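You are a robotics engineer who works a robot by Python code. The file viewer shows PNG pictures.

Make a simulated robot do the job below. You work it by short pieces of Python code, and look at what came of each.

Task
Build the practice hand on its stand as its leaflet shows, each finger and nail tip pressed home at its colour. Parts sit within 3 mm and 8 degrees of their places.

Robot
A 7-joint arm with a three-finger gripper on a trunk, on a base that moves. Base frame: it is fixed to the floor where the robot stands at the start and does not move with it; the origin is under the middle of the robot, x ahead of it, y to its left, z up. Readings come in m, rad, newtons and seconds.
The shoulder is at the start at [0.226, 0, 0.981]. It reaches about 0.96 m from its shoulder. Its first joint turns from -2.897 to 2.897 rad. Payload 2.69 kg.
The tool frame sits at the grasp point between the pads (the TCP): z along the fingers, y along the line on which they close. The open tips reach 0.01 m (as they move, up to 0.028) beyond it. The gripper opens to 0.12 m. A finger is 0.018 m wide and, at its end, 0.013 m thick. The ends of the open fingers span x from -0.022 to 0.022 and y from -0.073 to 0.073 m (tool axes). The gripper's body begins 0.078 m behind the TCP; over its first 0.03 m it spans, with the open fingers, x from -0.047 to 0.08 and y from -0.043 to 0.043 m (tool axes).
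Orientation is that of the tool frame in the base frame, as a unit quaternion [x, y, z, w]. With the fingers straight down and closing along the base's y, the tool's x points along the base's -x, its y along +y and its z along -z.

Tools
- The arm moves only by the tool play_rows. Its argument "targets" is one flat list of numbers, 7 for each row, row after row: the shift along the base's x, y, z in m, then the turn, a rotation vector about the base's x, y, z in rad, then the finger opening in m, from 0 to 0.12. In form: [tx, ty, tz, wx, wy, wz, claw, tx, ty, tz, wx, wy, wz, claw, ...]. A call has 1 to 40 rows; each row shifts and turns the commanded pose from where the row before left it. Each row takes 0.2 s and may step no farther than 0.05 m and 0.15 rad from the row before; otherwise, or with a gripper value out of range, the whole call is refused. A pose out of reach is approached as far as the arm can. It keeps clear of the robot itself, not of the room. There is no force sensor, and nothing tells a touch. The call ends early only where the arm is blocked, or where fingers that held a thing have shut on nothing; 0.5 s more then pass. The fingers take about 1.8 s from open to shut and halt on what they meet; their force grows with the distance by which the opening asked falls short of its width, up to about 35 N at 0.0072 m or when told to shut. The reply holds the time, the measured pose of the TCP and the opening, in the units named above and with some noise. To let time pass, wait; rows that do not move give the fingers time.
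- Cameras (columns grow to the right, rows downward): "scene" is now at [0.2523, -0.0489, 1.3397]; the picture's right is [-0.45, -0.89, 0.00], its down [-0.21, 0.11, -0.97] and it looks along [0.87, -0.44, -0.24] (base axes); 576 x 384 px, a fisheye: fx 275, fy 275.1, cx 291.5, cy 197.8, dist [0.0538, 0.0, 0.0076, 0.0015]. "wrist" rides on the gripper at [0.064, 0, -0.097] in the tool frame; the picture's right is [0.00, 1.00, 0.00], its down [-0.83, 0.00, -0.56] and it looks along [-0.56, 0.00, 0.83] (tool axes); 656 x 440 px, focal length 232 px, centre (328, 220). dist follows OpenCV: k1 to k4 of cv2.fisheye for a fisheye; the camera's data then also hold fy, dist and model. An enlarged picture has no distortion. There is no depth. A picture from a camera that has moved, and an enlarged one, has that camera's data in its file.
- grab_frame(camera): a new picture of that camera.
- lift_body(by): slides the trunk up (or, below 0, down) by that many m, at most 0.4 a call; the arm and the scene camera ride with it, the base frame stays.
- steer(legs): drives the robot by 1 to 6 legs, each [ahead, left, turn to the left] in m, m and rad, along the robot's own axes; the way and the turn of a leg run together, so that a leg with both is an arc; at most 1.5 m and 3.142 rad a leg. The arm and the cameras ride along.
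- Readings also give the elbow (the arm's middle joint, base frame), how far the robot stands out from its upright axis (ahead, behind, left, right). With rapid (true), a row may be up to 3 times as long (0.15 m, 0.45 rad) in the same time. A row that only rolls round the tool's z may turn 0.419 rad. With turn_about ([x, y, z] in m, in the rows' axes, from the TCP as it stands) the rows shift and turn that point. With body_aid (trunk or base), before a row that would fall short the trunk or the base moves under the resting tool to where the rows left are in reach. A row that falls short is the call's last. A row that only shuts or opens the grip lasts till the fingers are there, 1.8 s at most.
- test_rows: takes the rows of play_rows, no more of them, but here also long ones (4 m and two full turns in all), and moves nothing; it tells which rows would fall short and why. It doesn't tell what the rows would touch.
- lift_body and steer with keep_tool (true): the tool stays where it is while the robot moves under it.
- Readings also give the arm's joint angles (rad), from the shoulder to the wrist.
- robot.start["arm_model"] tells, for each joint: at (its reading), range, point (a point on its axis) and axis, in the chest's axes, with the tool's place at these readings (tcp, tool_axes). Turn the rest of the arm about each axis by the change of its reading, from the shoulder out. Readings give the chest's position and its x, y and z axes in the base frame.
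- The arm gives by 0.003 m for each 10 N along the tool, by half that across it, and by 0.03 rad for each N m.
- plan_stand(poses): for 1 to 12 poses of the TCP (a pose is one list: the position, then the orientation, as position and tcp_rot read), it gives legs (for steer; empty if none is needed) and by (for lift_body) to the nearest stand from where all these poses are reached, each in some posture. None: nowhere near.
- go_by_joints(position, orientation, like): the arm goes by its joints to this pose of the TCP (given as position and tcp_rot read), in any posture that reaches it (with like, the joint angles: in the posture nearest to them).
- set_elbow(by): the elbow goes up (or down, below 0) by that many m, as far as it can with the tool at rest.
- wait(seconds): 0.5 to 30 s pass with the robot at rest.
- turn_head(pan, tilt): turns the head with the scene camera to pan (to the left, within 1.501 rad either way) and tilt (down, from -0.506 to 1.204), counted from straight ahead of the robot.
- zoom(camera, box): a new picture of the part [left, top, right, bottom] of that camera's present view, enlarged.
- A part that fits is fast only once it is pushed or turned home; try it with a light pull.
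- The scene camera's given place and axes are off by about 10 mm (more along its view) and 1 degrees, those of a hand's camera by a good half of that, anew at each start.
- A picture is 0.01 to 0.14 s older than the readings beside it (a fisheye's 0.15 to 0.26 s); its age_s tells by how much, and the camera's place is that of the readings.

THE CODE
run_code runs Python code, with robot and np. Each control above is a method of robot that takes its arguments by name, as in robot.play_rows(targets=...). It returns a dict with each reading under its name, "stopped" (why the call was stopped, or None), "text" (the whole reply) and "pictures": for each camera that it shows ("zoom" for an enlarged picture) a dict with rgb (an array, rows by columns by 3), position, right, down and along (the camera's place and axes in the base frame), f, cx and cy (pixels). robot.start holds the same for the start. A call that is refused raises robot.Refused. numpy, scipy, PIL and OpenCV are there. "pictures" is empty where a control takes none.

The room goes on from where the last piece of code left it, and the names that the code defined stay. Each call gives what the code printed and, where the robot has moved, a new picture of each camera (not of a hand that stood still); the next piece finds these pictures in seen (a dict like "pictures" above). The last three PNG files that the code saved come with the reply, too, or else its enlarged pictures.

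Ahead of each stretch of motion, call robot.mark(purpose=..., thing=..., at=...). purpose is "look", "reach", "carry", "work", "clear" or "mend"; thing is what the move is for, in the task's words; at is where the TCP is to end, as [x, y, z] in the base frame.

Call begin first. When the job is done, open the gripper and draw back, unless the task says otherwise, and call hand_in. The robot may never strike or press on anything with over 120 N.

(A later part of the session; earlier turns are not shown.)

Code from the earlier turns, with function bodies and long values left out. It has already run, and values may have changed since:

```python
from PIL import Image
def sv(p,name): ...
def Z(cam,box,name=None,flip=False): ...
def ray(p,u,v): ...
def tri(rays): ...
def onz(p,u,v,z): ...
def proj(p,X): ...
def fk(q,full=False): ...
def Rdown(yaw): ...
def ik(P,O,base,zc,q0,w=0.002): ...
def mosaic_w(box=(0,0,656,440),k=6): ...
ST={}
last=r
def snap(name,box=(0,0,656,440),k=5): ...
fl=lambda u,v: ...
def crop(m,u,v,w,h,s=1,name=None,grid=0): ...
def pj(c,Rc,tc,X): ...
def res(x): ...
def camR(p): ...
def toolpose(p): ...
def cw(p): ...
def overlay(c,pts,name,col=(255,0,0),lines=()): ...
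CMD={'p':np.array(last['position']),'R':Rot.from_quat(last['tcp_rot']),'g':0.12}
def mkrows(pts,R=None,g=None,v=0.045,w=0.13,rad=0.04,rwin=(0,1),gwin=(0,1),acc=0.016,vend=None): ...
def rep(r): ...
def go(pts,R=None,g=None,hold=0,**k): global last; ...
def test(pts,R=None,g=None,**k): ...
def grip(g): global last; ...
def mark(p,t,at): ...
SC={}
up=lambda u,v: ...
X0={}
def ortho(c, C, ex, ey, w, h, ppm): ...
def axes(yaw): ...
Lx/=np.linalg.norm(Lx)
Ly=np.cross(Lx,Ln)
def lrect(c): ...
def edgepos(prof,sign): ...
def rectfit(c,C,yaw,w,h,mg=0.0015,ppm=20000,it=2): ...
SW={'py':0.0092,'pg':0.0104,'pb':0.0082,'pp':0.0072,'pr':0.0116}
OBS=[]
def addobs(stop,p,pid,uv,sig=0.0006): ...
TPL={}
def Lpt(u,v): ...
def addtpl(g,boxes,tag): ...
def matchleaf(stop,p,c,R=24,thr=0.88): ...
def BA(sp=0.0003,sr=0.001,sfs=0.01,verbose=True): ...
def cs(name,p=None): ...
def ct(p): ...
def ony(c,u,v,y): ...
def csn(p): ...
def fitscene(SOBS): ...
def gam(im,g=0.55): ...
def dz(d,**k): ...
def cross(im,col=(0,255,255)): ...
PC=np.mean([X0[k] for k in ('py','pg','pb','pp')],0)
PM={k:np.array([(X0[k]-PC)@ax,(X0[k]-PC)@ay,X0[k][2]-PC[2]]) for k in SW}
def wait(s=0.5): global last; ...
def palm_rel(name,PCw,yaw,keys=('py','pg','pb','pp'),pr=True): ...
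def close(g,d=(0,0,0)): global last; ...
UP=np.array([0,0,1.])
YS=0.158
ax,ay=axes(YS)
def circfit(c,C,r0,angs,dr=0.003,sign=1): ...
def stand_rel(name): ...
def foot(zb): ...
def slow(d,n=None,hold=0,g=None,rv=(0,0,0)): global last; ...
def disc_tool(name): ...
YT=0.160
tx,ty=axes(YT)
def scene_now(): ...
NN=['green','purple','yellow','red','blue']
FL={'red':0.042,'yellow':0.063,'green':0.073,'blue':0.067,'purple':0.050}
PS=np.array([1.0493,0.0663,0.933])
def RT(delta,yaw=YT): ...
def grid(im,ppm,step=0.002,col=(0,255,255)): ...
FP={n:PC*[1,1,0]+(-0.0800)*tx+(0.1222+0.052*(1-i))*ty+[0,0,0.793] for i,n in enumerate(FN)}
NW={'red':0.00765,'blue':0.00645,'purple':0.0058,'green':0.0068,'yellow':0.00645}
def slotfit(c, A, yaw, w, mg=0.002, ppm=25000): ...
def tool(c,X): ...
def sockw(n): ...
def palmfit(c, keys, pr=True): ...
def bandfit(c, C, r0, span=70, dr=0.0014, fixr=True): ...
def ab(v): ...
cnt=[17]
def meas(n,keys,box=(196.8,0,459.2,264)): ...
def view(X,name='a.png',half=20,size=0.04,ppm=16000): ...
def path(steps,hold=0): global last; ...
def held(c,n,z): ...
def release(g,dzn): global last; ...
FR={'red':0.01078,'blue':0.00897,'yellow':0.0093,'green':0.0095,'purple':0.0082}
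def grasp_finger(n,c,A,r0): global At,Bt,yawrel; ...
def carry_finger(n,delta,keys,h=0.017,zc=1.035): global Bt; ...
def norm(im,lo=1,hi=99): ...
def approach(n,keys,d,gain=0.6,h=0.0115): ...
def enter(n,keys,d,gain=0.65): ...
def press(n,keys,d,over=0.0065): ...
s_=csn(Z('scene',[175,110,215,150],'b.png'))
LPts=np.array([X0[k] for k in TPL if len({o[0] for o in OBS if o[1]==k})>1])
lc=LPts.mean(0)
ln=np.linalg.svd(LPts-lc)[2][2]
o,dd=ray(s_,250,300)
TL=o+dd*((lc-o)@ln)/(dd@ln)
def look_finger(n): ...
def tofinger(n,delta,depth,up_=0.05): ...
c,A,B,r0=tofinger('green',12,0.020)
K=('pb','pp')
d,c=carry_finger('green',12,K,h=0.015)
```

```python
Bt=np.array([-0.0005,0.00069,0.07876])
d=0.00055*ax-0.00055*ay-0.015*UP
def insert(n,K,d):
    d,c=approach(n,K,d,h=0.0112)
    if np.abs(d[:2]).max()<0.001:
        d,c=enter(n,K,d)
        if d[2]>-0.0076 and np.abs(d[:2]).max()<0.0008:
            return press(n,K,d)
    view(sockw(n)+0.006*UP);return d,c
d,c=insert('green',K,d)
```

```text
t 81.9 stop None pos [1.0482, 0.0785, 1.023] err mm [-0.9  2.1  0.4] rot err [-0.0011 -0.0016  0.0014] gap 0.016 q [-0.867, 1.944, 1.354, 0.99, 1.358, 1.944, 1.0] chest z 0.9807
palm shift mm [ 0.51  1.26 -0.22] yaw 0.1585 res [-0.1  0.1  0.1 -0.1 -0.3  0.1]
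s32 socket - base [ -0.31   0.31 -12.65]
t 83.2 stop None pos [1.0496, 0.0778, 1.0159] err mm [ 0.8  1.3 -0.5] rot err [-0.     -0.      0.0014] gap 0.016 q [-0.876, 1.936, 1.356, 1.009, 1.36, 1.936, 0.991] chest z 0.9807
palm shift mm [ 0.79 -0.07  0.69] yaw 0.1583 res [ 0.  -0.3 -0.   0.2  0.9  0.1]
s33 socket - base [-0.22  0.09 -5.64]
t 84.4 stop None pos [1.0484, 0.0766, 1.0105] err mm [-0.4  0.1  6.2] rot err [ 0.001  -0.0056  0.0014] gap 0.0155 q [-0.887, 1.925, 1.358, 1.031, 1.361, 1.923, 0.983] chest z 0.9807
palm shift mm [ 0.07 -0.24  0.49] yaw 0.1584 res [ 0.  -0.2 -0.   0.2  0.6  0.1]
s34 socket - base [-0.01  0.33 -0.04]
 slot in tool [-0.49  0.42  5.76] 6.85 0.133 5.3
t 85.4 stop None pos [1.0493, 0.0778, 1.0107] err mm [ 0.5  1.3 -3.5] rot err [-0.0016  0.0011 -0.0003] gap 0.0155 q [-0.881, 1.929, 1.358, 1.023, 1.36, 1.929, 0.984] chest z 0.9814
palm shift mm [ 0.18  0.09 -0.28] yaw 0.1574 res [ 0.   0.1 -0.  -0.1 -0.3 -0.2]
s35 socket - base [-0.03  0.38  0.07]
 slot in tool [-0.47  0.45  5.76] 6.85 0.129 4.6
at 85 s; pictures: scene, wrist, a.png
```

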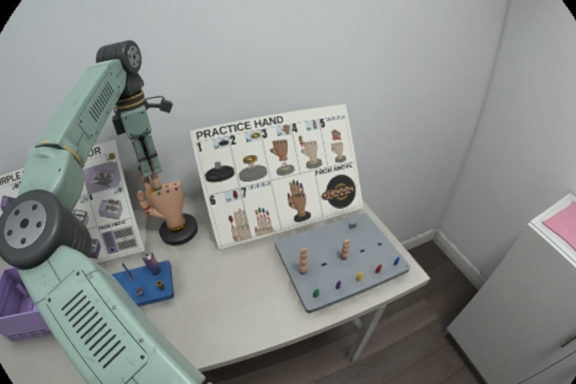

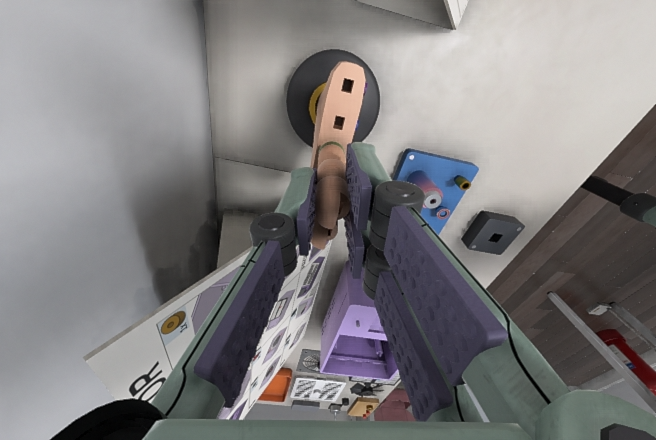

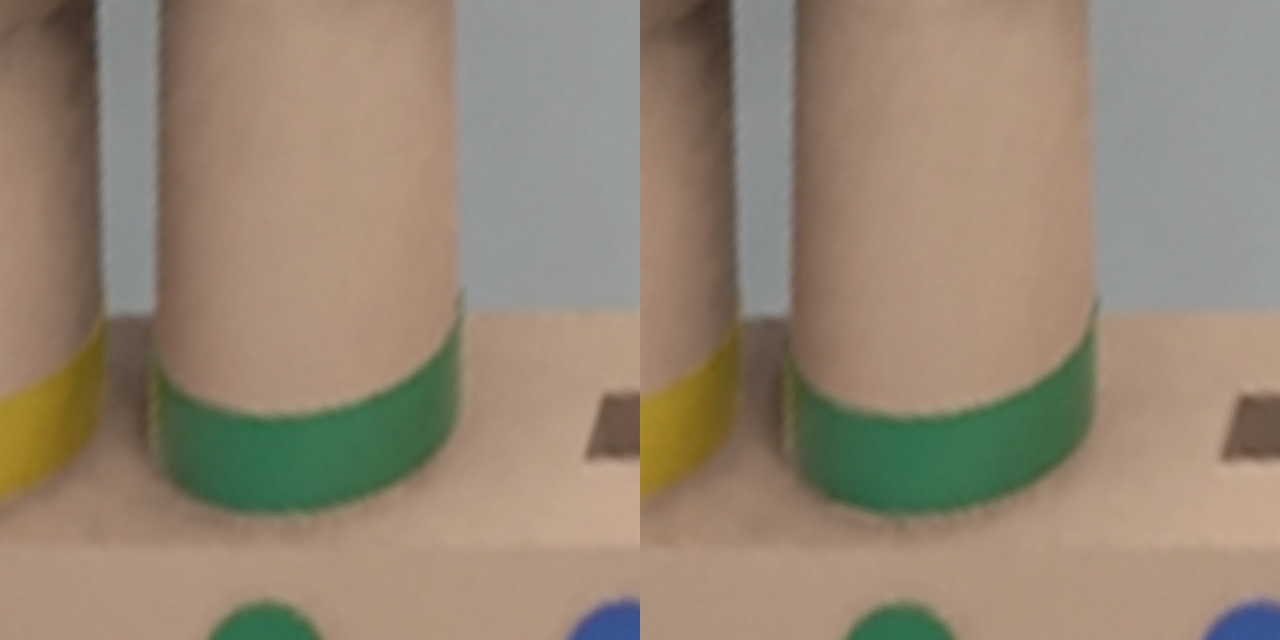

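```python
def discfit(c):
    d,e=circfit(c,[PS[0],PS[1],0.7955],0.055,np.radians(np.r_[np.arange(-200,-125,4),np.arange(-50,40,4)]),dr=0.004)
    o=c['position'];k=0.0550/d[2];return o+(np.array([d[0],d[1],0.7955])-o)*k,e
for i in range(24,36):
    c=cs('s%d'%i);sh,yw=palmfit(c,('pg','pb','pp') if i<29 else ('pb','pp'),pr=False) if i not in (29,30) else (None,None)
    if sh is None: continue
    D,e=discfit(c);print(i,ab(sh).round(2),ab(D-PS-sh).round(2),round(e*1e3,3))
mark('clear','green finger',CMD['p']+0.05*UP-0.04*ay)
release(0.030,-0.003)
c,A,B,r0=tofinger('blue',13,0.020)
```

```text
24 [-0.01 -0.93 -0.26] [  -0.1    -0.   -136.58] 0.032
25 [ 0.7   0.1  -0.03] [   0.01   -0.05 -136.51] 0.025
26 [ 0.71 -0.13 -1.07] [   0.1    -0.04 -136.61] 0.031
27 [ 0.42 -0.41 -0.41] [  -0.22   -0.36 -136.62] 0.029
28 [-0.06  0.46 -0.18] [  -0.01    0.04 -136.69] 0.022
31 [ 0.31  0.45 -1.43] [   0.01   -0.04 -136.91] 0.02
32 [ 0.7   1.16 -0.22] [   0.03   -0.2  -136.63] 0.028
33 [ 0.77 -0.2   0.69] [   0.2    -0.08 -136.48] 0.03
34 [ 0.03 -0.25  0.49] [   0.08   -0.32 -136.47] 0.026
35 [ 0.19  0.06 -0.28] [  -0.05   -0.14 -136.63] 0.02
t 86.3 stop None pos [1.0489, 0.0782, 1.011] err mm [ 0.1  1.7 -0.2] rot err [-0.0006 -0.0044 -0.0003] gap 0.0297 q [-0.885, 1.927, 1.358, 1.026, 1.36, 1.925, 0.984] chest z 0.9817
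every row is in reach
t 89.7 stop None pos [0.8415, -0.2358, 0.8673] err mm [-1.3  0.6 -0.7] rot err [0.0022 0.0033 0.0001] gap 0.0324 q [-0.824, 1.864, 1.375, 2.152, 1.216, 1.571, -0.175] chest z 0.9815
s36 slot [-0.78 -0.26 67.  ] 6.55 0.153 7.7 tool [-0.4433 -0.6781  7.6289]
base [-0.7602  0.055   0.    ] 0.00901931599373159 1.8114705597928674e-05 [-0.4721 -0.9364 74.6291]
at 90 s; pictures: scene, wrist, a.png
```

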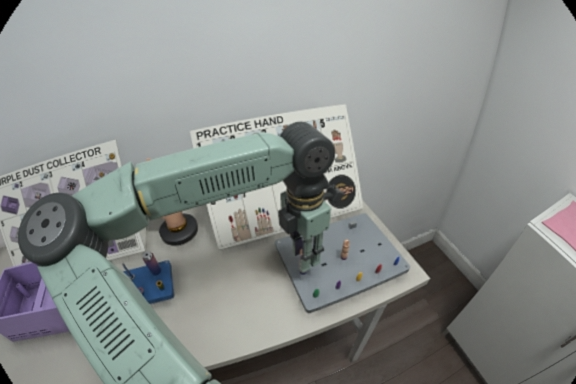

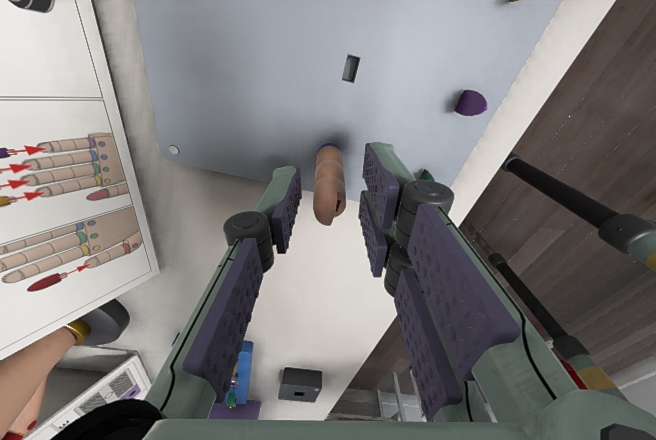

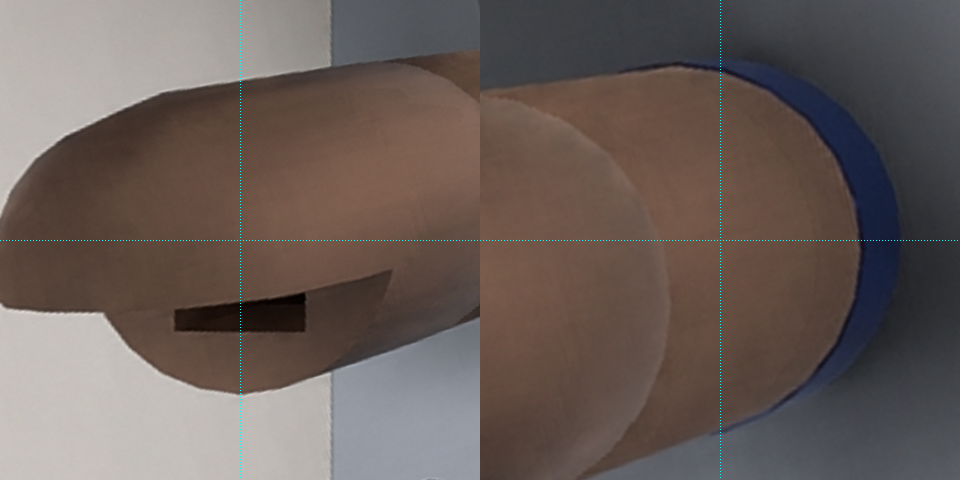

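```python
def meas(n,keys,box=(196.8,0,459.2,264)):
    cnt[0]+=1;name='s%d'%cnt[0];snap(name,box);c=cs(name);t,R=c['T']
    D,e=discfit(c);sh=D+0.1366*UP+0.0001*ay-PS
    if keys:
        k=keys[0];X=PS+sh+PM[k][1]*ay;C,w,h,g=rectfit(c,X,YS,SW[k],0.0064,0.0015);print(' socket vs disc',ab(C-X).round(2),round(w*1e3,2),round(h*1e3,2));sh=sh+C-X
    d=sockw(n)+sh-(t+R@Bt);print(name,'shift',ab(sh).round(2),round(e*1e3,3),'socket - base',ab(d).round(2));return d,c
grasp_finger('blue',c,A,r0)
K=('pp',)
d,c=carry_finger('blue',13,K,h=0.014)
```

```text
t 90.8 stop None pos [0.8406, -0.2357, 0.8679] err mm [-2.7 -0.1 -0.1] rot err [0.0022 0.0033 0.0001] gap 0.0155 q [-0.829, 1.864, 1.372, 2.152, 1.215, 1.574, -0.169] chest z 0.9815
s37 slot 6.48 0.155 3.4 tool [1.9046 0.0453 7.7848]
base 0.00901931599373159 2.6722607582350608e-05 [ 1.7691  0.345  74.7873]
every row is in reach
t 94.4 stop None pos [1.0512, 0.0588, 1.0201] err mm [ 0.2  1.5 -1.3] rot err [0.0028 0.0005 0.0011] gap 0.0155 q [-0.846, 1.93, 1.333, 1.014, 1.375, 1.953, 0.935] chest z 0.9817
 socket vs disc [0.01 0.01 0.  ] 7.3 6.5
s38 shift [ 0.14 -0.29 -0.24] 0.029 socket - base [ -1.08  -1.13 -13.5 ]
 slot in tool [1.95 0.06 7.78] 6.47 0.152 4.8
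base now 4.793272898718625e-05 [ 1.8057  0.3091 74.7872]
at 94 s; pictures: scene, wrist, a.png
```

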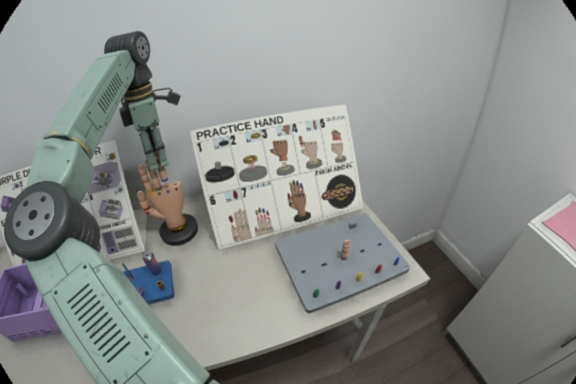

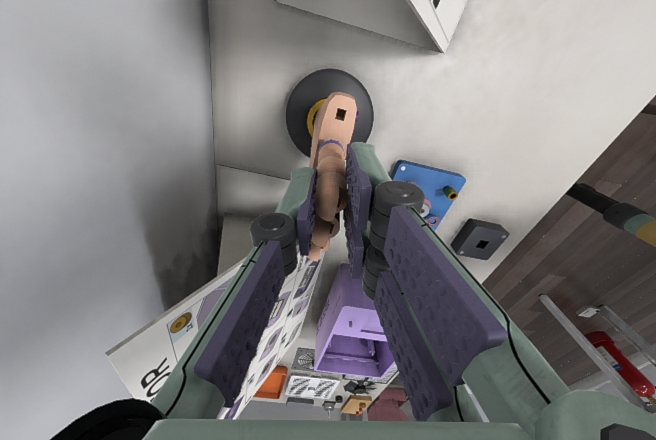

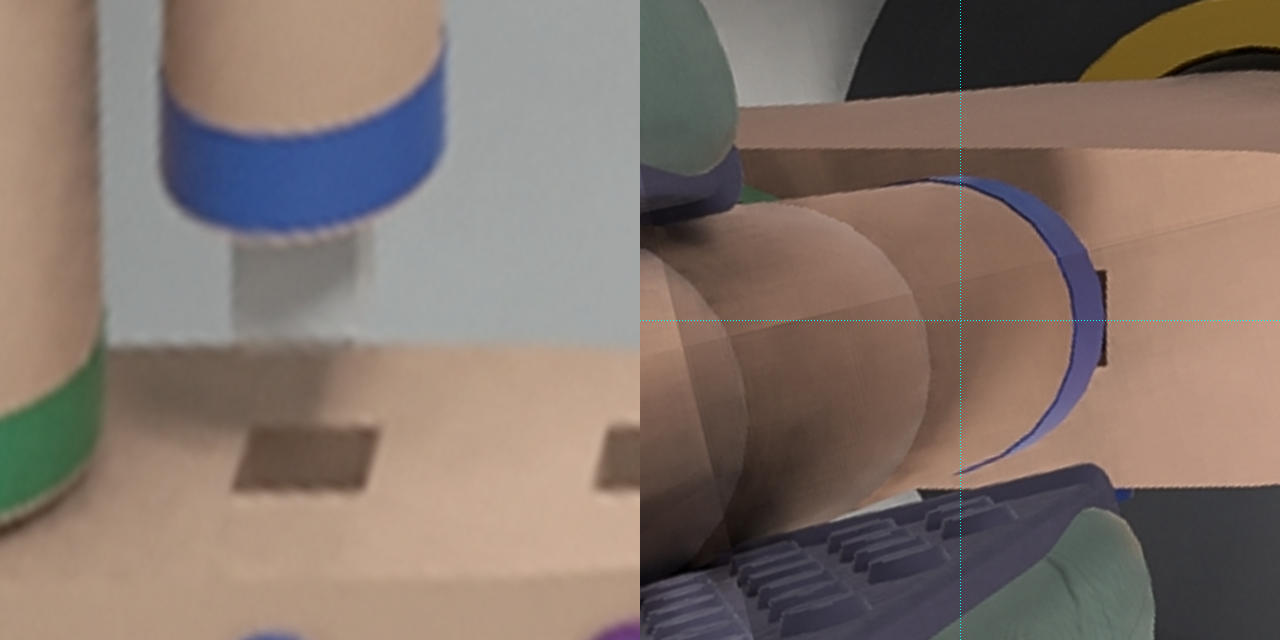

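```python
d,c=meas('blue',K);print(c['age_s'],c['T'][0],cs('s38')['T'][0],ST['s38']['age_s']);_=view(sockw('blue')+0.008*UP)
```

```text
socket vs disc [0.01 0.02 0.  ] 7.3 6.5
s39 shift [ 0.14 -0.29 -0.25] 0.028 socket - base [ -1.08  -1.13 -13.51]
0.045 [1.0519 0.0582 1.0206] [1.0519 0.0582 1.0206] 0.045
at 94 s; pictures: a.png
```

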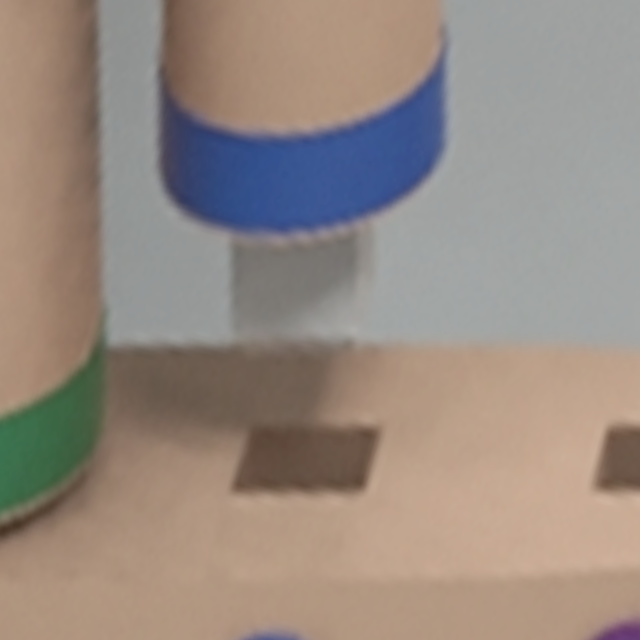

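```python
def approach(n,keys,d,gain=0.6,h=0.0115):
    slow(np.r_[gain*d[:2],d[2]+h],3,hold=1);return meas(n,keys)
d,c=approach('blue',K,d,h=0.0115);_=view(sockw('blue')+0.008*UP)
```

```text
t 95.2 stop None pos [1.0501, 0.0574, 1.0192] err mm [-0.3  0.9 -0.2] rot err [0.0011 0.0017 0.0011] gap 0.0155 q [-0.852, 1.929, 1.33, 1.031, 1.372, 1.951, 0.923] chest z 0.9817
 socket vs disc [ 0.14 -0.16  0.  ] 7.3 6.5
s40 shift [-0.52  0.02 -0.5 ] 0.029 socket - base [  0.86   0.73 -12.45]
at 95 s; pictures: scene, wrist, a.png
```

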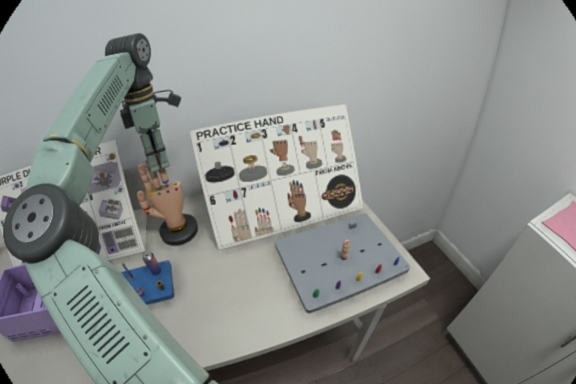

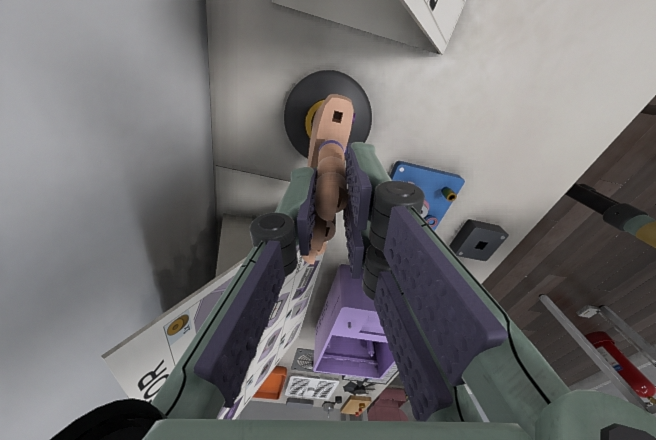

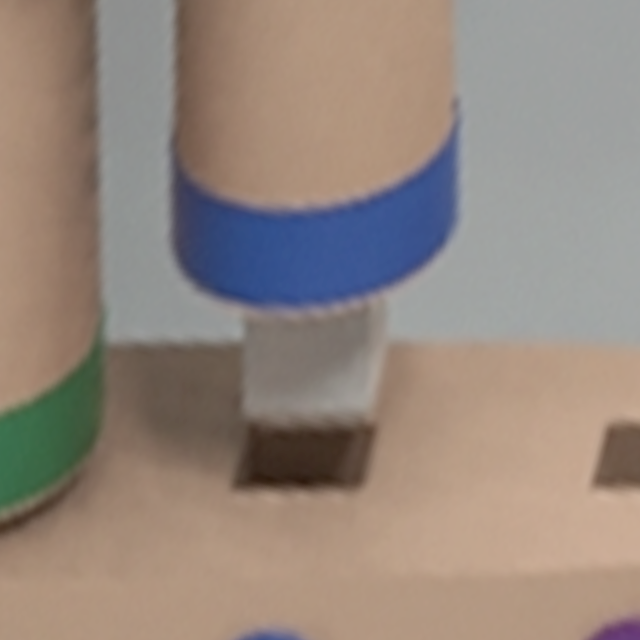

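```python
d,c=enter('blue',K,d,gain=0.5)
if d[2]>-0.0076 and np.abs(d[:2]).max()<0.0008: d,c=press('blue',K,d)
else: view(sockw('blue')+0.006*UP)
```

```text
t 96.6 stop None pos [1.0509, 0.0568, 1.014] err mm [ 0.1 -0.2  0.6] rot err [ 0.0044 -0.0006  0.0011] gap 0.0155 q [-0.859, 1.92, 1.333, 1.049, 1.375, 1.941, 0.916] chest z 0.9817
 socket vs disc [-0.08 -0.17  0.  ] 7.3 6.5
s41 shift [ 1.99  1.83 -0.11] 0.025 socket - base [ 0.37  0.3  -6.98]
t 97.9 stop None pos [1.0508, 0.0575, 1.0059] err mm [-0.   0.5  5.9] rot err [ 0.005  -0.0033  0.0011] gap 0.0155 q [-0.869, 1.908, 1.335, 1.068, 1.379, 1.929, 0.909] chest z 0.981
 socket vs disc [ 0.09 -0.23  0.  ] 7.3 6.5
s42 shift [-1.24  0.18  1.1 ] 0.033 socket - base [0.17 0.01 0.31]
 slot in tool [2.   0.07 7.78] 6.48 0.15 4.4
t 98.8 stop None pos [1.0513, 0.0578, 1.006] err mm [ 0.5  0.8 -4. ] rot err [-0.0005  0.0028  0.0011] gap 0.0155 q [-0.866, 1.911, 1.335, 1.059, 1.374, 1.934, 0.915] chest z 0.9807
 socket vs disc [ 0.17 -0.09  0.  ] 7.31 6.51
s43 shift [ 0.85  0.3  -0.16] 0.036 socket - base [0.22 0.02 0.25]
 slot in tool [2.   0.11 7.78] 6.47 0.15 4.1
at 99 s; pictures: scene, wrist, a.png
```

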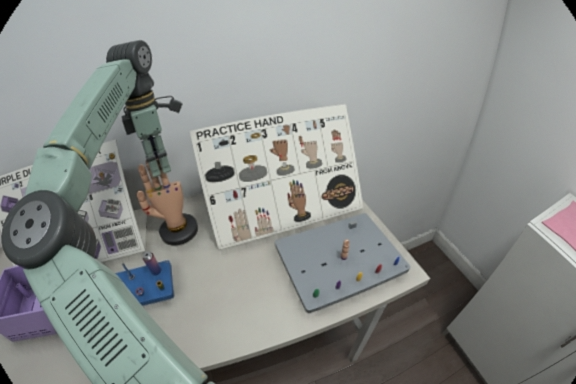

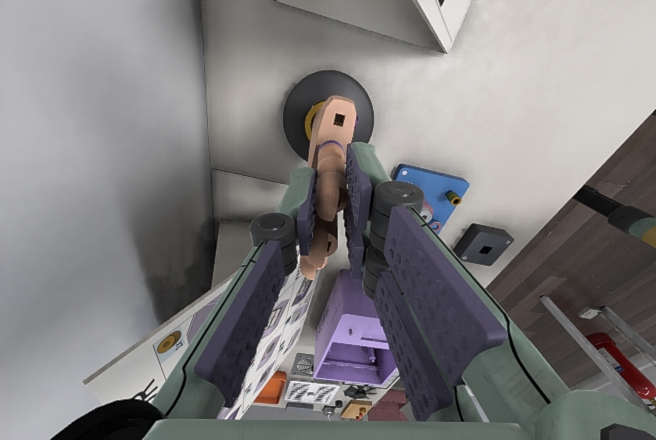

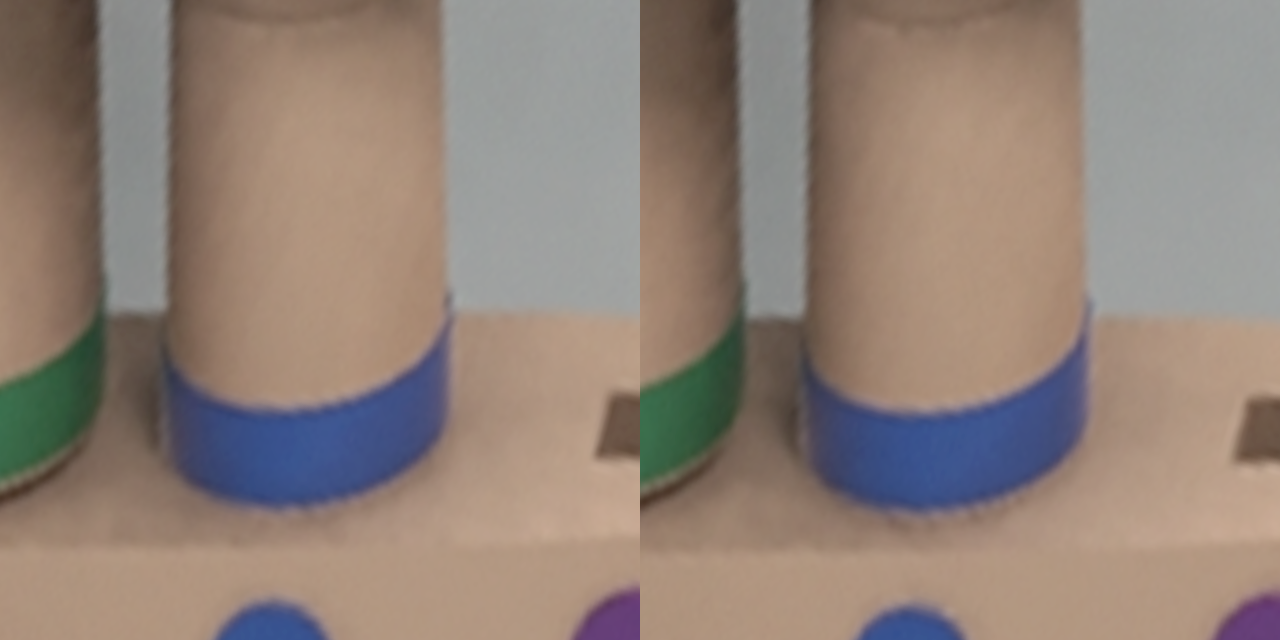

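```python
mark('clear','blue finger',CMD['p']+0.05*UP-0.04*ay)
release(0.030,-0.0035)
def tofinger(n,delta,depth,up_=0.05):
    R=RT(delta);G=FP[n]+[0,0,FL[n]-depth+0.028]-R.as_matrix()@[0,0.0005,0]+[0.0007,-0.0005,0]
    mark('reach',n+' finger',G);p=CMD['p']+0.04*CMD['R'].as_matrix()[:,0]+up_*UP
    pts=[p,[0.96,-0.03,p[2]],[G[0],G[1],0.955],G]
    go(pts,R,0.030,hold=1,rad=0.035,rwin=(0.2,0.8),gwin=(0.25,1),acc=0.014)
    return look_finger(n)
c,A,B,r0=tofinger('purple',14,0.017,0.045)
```

```text
t 99.7 stop None pos [1.0507, 0.0576, 1.0062] err mm [-0.1  0.6 -0.3] rot err [ 0.0017 -0.0011  0.0011] gap 0.0301 q [-0.867, 1.909, 1.335, 1.063, 1.374, 1.932, 0.911] chest z 0.9812
t 103.5 stop None pos [0.8572, -0.339, 0.8527] err mm [-2.4  0.1 -0.3] rot err [ 0.0005  0.0044 -0.0001] gap 0.0301 q [-0.51, 1.852, 1.464, 1.979, 1.269, 1.553, -0.316] chest z 0.9808
s44 slot [-0.18 -0.84 49.  ] 5.86 0.15 6.5 tool [ 0.7027 -0.1855  9.916 ]
base [-0.35  -0.351  0.   ] 0.008265316418155217 2.6441877217699833e-05 [ 0.2219 -0.3179 58.9162]
at 104 s; pictures: scene, wrist, a.png
```

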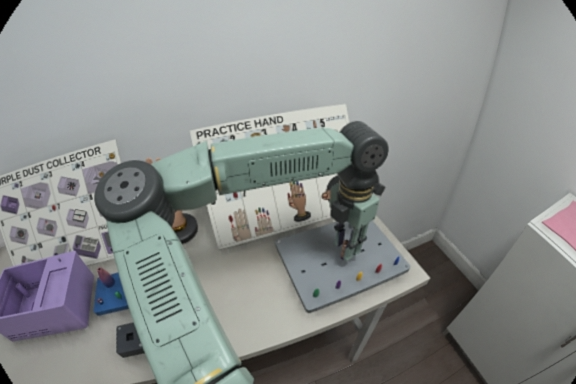

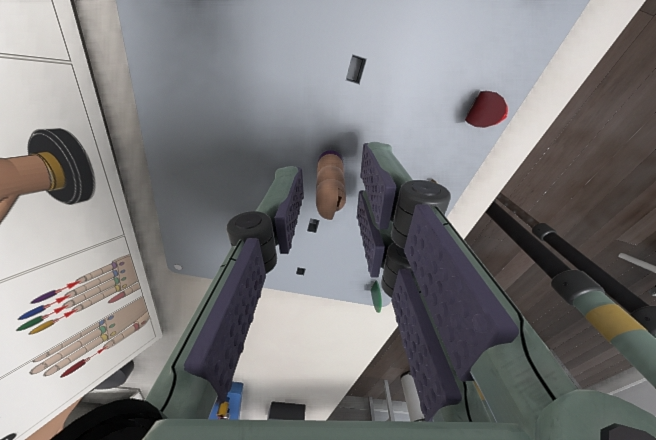

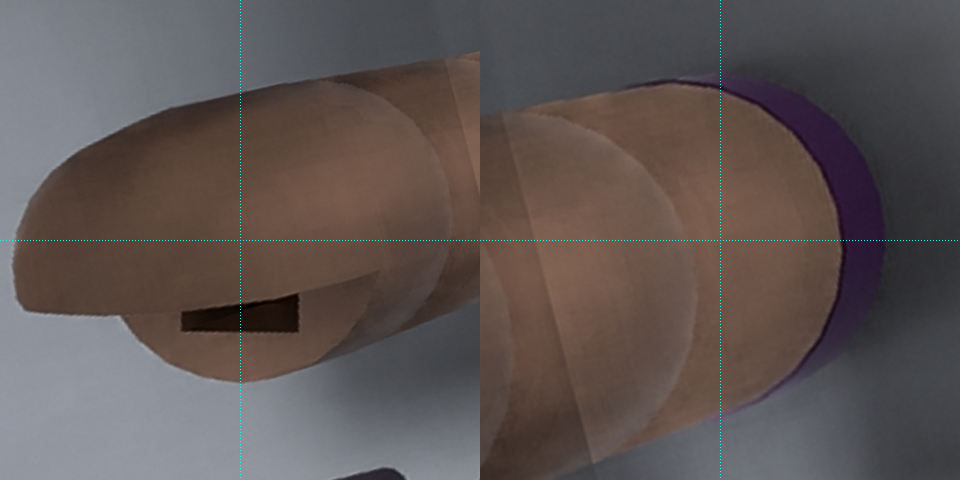

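```python
grasp_finger('purple',c,A,r0)
n='purple';R=RT(14,YS+0.001);S=sockw(n)+[0.0003,0.0001,0]-R.as_matrix()@Bt;p=CMD['p'].copy()
mark('carry','purple finger',S);zt=S[2]+0.04
go([[p[0],p[1],0.96],[0.95,-0.02,zt+0.003],[S[0]-0.025,S[1]-0.022,zt+0.003],[S[0],S[1],zt],S+0.012*UP],R,rad=0.05,acc=0.011,hold=1)
d,c=meas(n,());t,Rr=c['T'];held(c,n,At[2])
B,r0,e=bandfit(c,t+Rr@(Bt-[0.0003,0,0]),FR[n],dr=0.0008);print('base now',e,(tool(c,B)+[0.0003,0,0])*1e3)
Image.fromarray(np.hstack([view(sockw(n)+0.008*UP,None),cross(ortho(c,t+Rr@Bt+d,-ay,-ax,0.04,0.04,16000))])).save('a.png')
```

```text
t 104.8 stop None pos [0.8592, -0.3386, 0.8518] err mm [-1.   0.5 -1.2] rot err [-0.0006  0.0028 -0.0001] gap 0.0131 q [-0.508, 1.852, 1.466, 1.976, 1.269, 1.553, -0.312] chest z 0.9807
s45 slot 5.9 0.135 3.0 tool [-0.5439  0.7543 10.3759]
base 0.008265316418155217 2.562636781427638e-05 [-0.5736  0.5831 59.3757]
t 108.6 stop None pos [1.0543, 0.0332, 1.0035] err mm [-1.3 -0.3 -0.5] rot err [0.0005 0.0044 0.0009] gap 0.0131 q [-0.836, 1.908, 1.337, 1.08, 1.368, 1.93, 0.845] chest z 0.9811
s46 shift [-0.03 -0.08  0.05] 0.031 socket - base [  1.09   0.05 -11.97]
 slot in tool [-0.51  0.79 10.38] 5.91 0.136 2.9
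base now 2.2010272289050073e-05 [-0.5318  0.5548 59.3755]
at 109 s; pictures: scene, wrist, a.png
```

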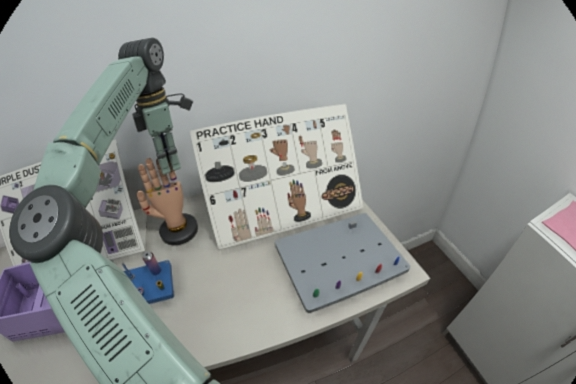

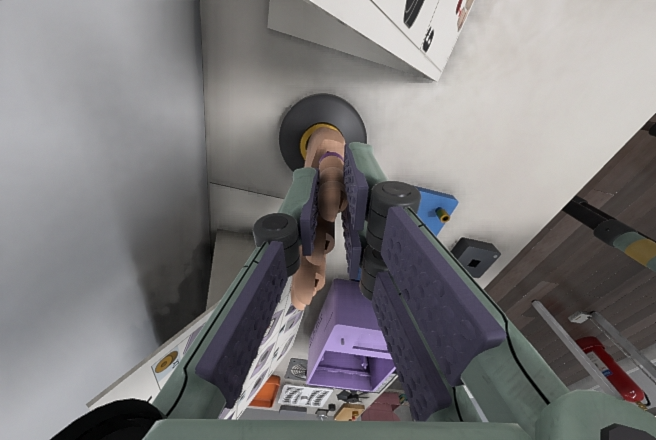

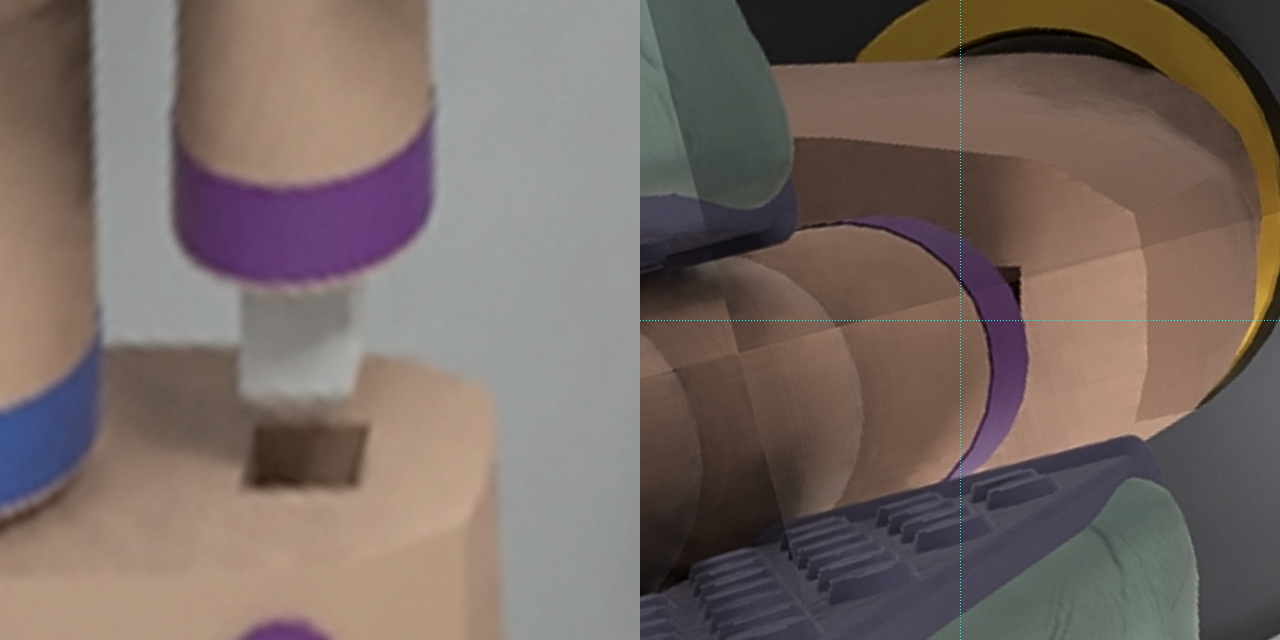

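```python
K=()
d,c=enter('purple',K,d,gain=0.55)
if d[2]>-0.0076 and np.abs(d[:2]).max()<0.0008: d,c=press('purple',K,d)
else: view(sockw('purple')+0.006*UP)
```

```text
t 110.0 stop None pos [1.0548, 0.0339, 1.0004] err mm [-1.3  0.3  1.9] rot err [0.0005 0.0044 0.0009] gap 0.0131 q [-0.834, 1.902, 1.34, 1.08, 1.372, 1.925, 0.845] chest z 0.9811
s47 shift [0.61 1.4  0.41] 0.036 socket - base [-0.19  0.25 -8.31]
at 110 s; pictures: scene, wrist, a.png
```

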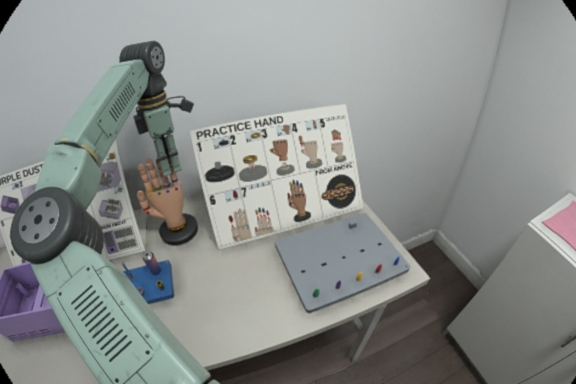

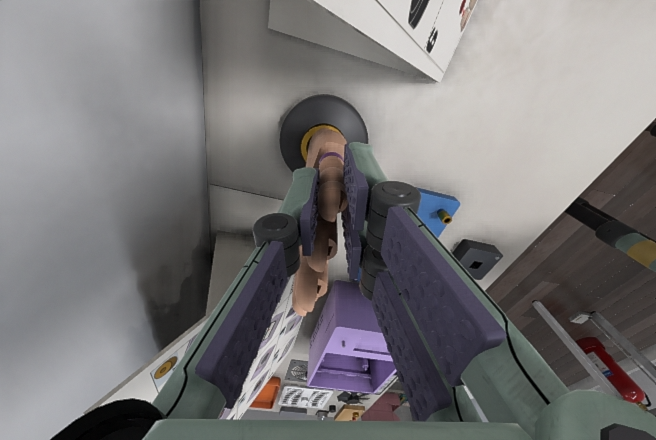

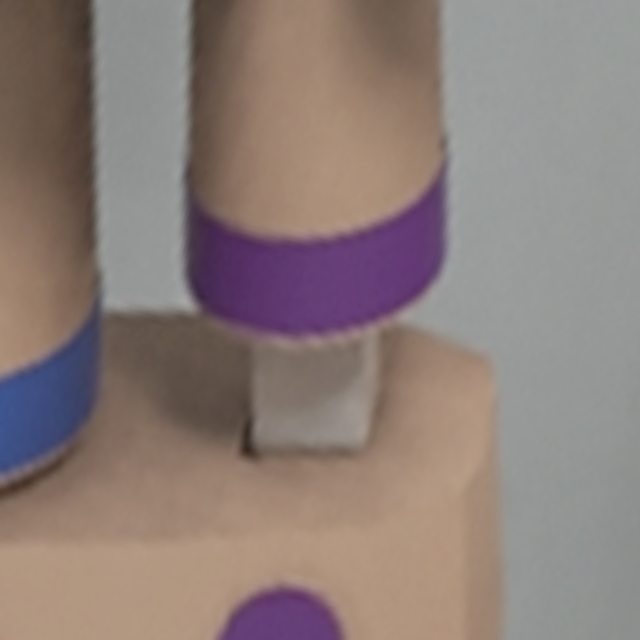

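```python
path([0.0003*ay-0.0001*ax-0.0002*UP,0.0001*ay-0.0006*UP,-0.0007*UP],hold=1)
d,c=meas('purple',K)
if d[2]>-0.0072 and np.abs(d[:2]).max()<0.0008: d,c=press('purple',K,d)
else: view(sockw('purple')+0.006*UP)
```

```text
t 110.9 stop None pos [1.0565, 0.0346, 0.9981] err mm [0.5 0.6 1.1] rot err [0.0005 0.0044 0.0009] gap 0.0131 q [-0.838, 1.899, 1.342, 1.089, 1.372, 1.92, 0.843] chest z 0.9811
s48 shift [-0.52  1.83 -0.77] 0.041 socket - base [-0.37 -0.05 -5.54]
t 112.4 stop None pos [1.0554, 0.0343, 0.9909] err mm [-0.6  0.3  5.9] rot err [0.0011 0.0017 0.0009] gap 0.0131 q [-0.845, 1.887, 1.346, 1.105, 1.375, 1.909, 0.836] chest z 0.9806
s49 shift [-0.38 -0.61  0.15] 0.033 socket - base [ 0.2  -0.19  1.1 ]
 slot in tool [-0.48  0.78 10.38] 5.91 0.133 3.1
t 113.3 stop None pos [1.0556, 0.0347, 0.991] err mm [-0.4  0.7 -3. ] rot err [-0.0028  0.0066 -0.0002] gap 0.0131 q [-0.846, 1.89, 1.344, 1.103, 1.372, 1.911, 0.838] chest z 0.9797
s50 shift [ 0.01  0.18 -0.04] 0.035 socket - base [ 0.03 -0.4   0.93]
 slot in tool [-0.51  0.79 10.38] 5.91 0.132 3.1
at 113 s; pictures: scene, wrist, a.png
```

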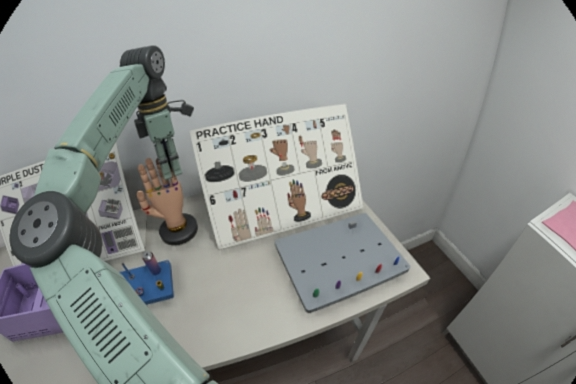

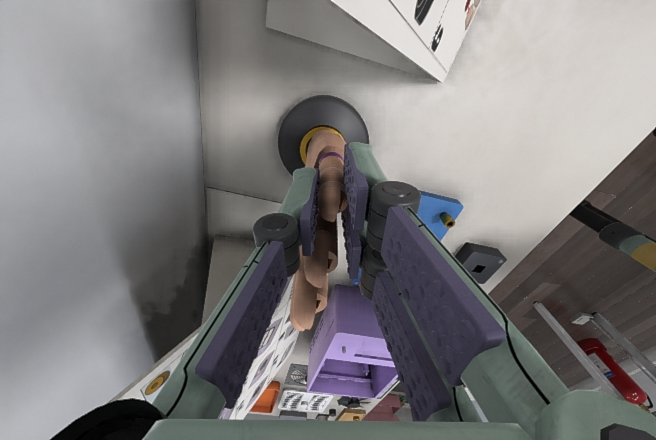

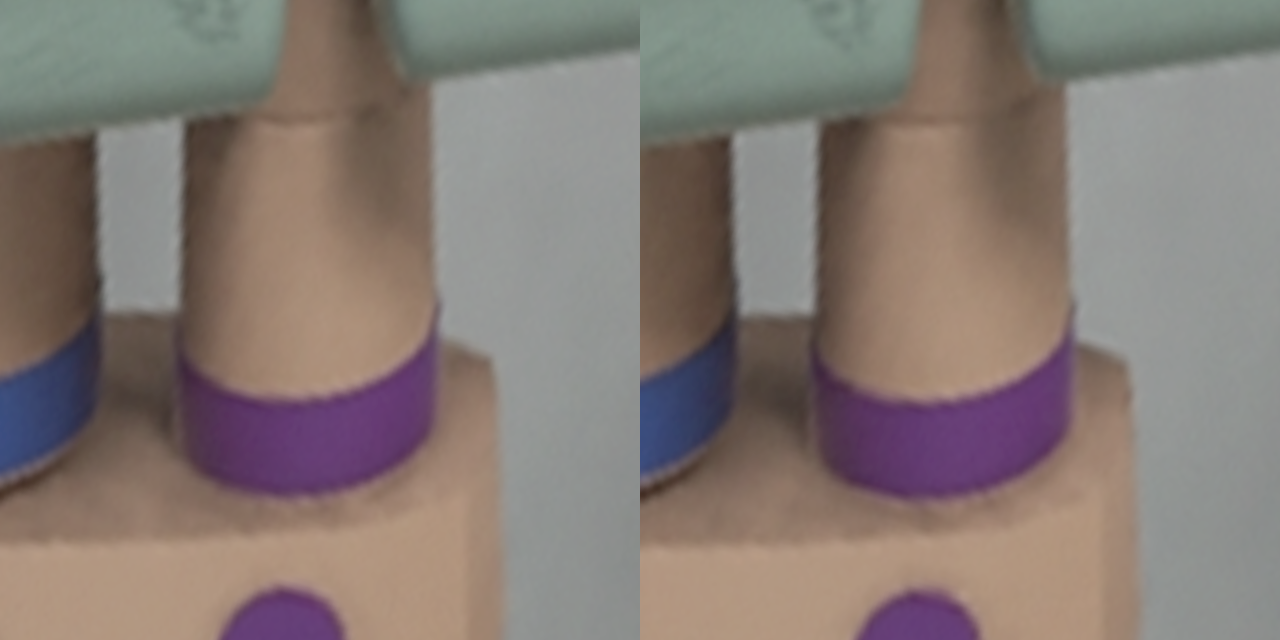

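```python
NP={n:PC*[1,1,0]+(-0.1485)*tx+(0.1220+0.052*(1-i))*ty+[0,0,0.793] for i,n in enumerate(NN)}
V=[('s15','purple'),('s22','blue'),('s44','red'),('s8','yellow'),('s7','red')]
Image.fromarray(np.vstack([np.hstack([cross(ortho(cs(s_),NP[n],-ty,-tx,0.024,0.016,13000)) for s_,n in V]),np.hstack([grid(ortho(cs(s_),NP[n]+0.014*UP,-ty,-UP,0.024,0.04,13000),13000) for s_,n in V])])).save('a.png')
sH=csn(Z('scene',[128,148,178,198]))
Image.fromarray(cross(gam(ortho(sH,PS+0.025*ay-0.0015*ax+0.04*UP,-ay,-UP,0.1,0.11,10000),0.8))).save('b.png')
c_=cs('s3');Image.fromarray(np.hstack([ortho(cs('s4'),Lpt(95*1.5,500*1.5),Lx,Ly,0.06,0.09,10000),ortho(csn(SC['lf3']),Lpt(175*1.5,385*1.5),Lx,Ly,0.04,0.06,15000)])).save('c.png')
```

```text
at 113 s; pictures: a.png, b.png, c.png
```

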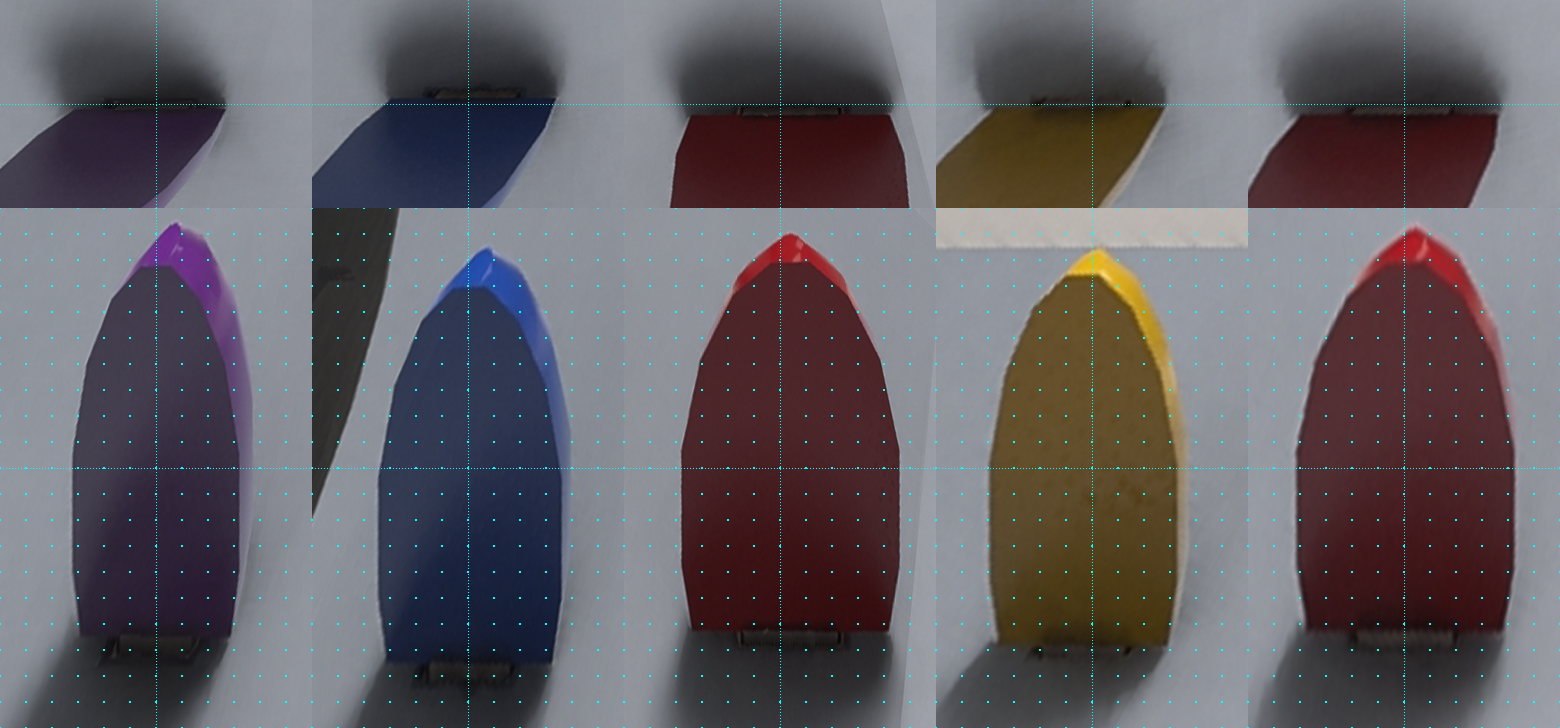

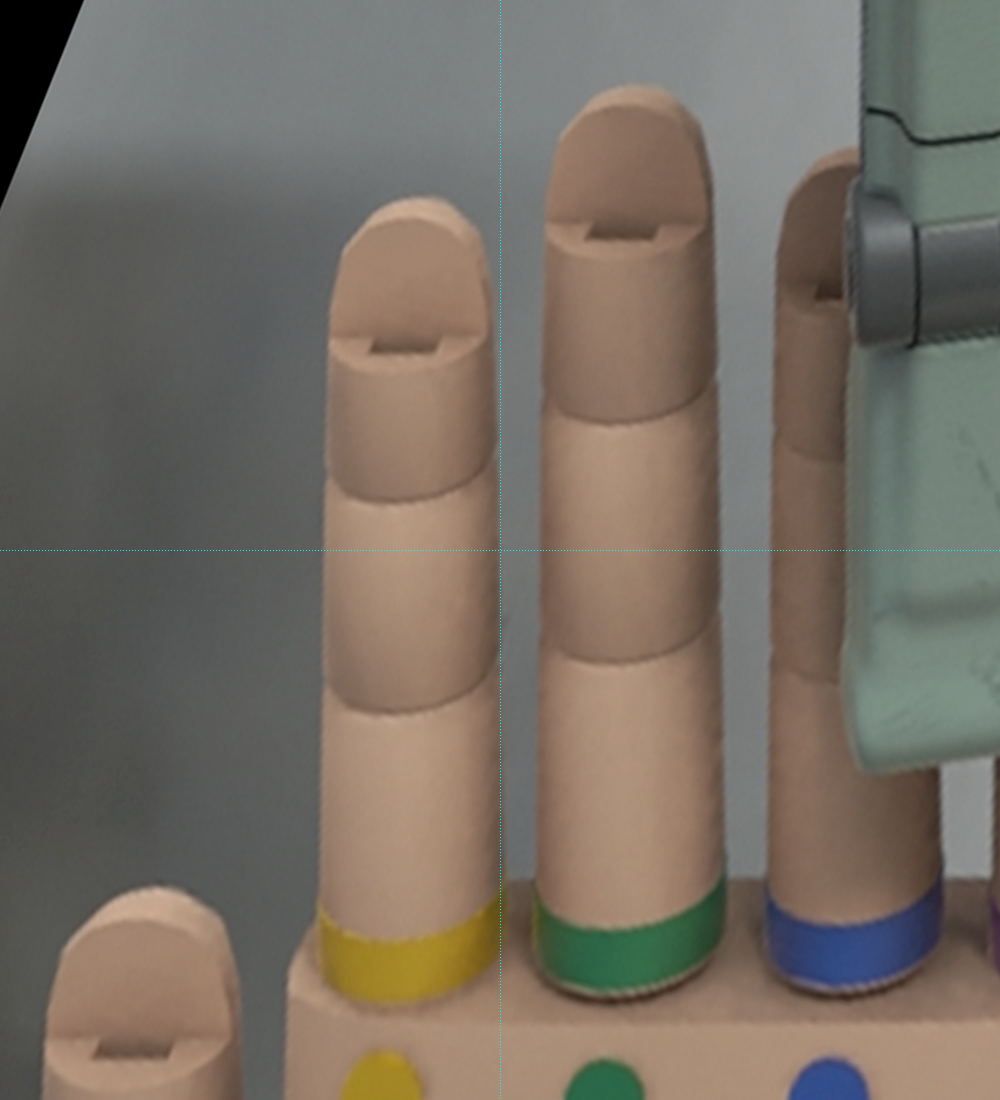

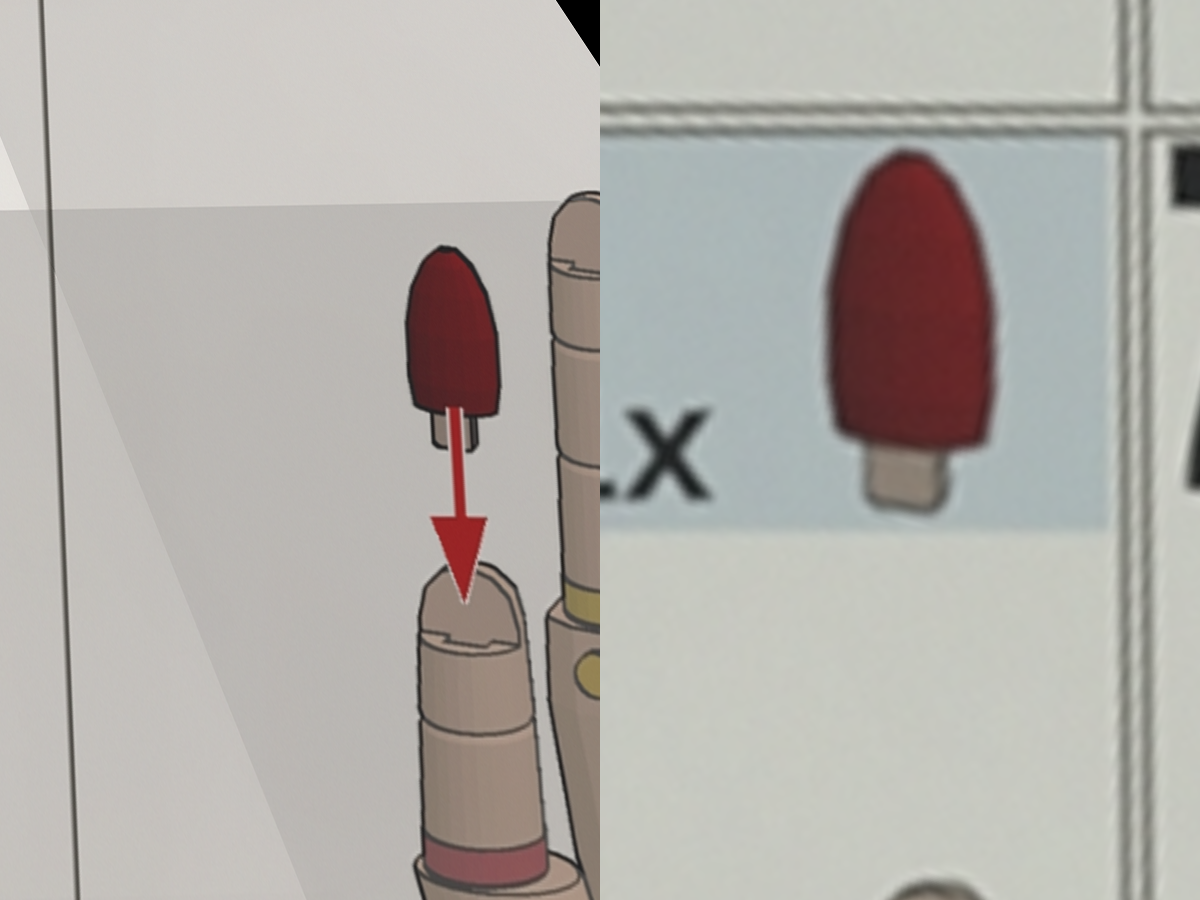

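```python
ims=[]
for s_ in ('s31','s24','s38'):
    c_=ct(ST[s_]);print(ST[s_]['gap'])
    ims.append(grid(gam(ortho(c_,[0,0,-0.0185],np.array([0,-1.,0]),np.array([1.,0,0]),0.036,0.06,14000)),14000))
Image.fromarray(np.hstack(ims)).save('a.png')
ims=[]
for s_,n in (('s22','green'),('s22','purple'),('s29','green'),('s44','green'),('s16','green')):
    c_=cs(s_);dd=NP[n]-c_['position'];dd[2]=0;dd/=np.linalg.norm(dd);print(s_,n,np.degrees(np.arctan2(dd@tx,dd@ty)))
    ims.append(grid(gam(ortho(c_,NP[n]+0.014*UP,np.cross(dd,UP),-UP,0.02,0.05,14000)),14000))
Image.fromarray(np.hstack(ims)).save('b.png')
```

```text
0.016
0.016
0.0155
s22 green -14.67396662628011
s22 purple -18.063698404836803
s29 green -21.331699169354305
s44 green -27.79657736788809
s16 green -27.47619816295465
at 113 s; pictures: a.png, b.png
```

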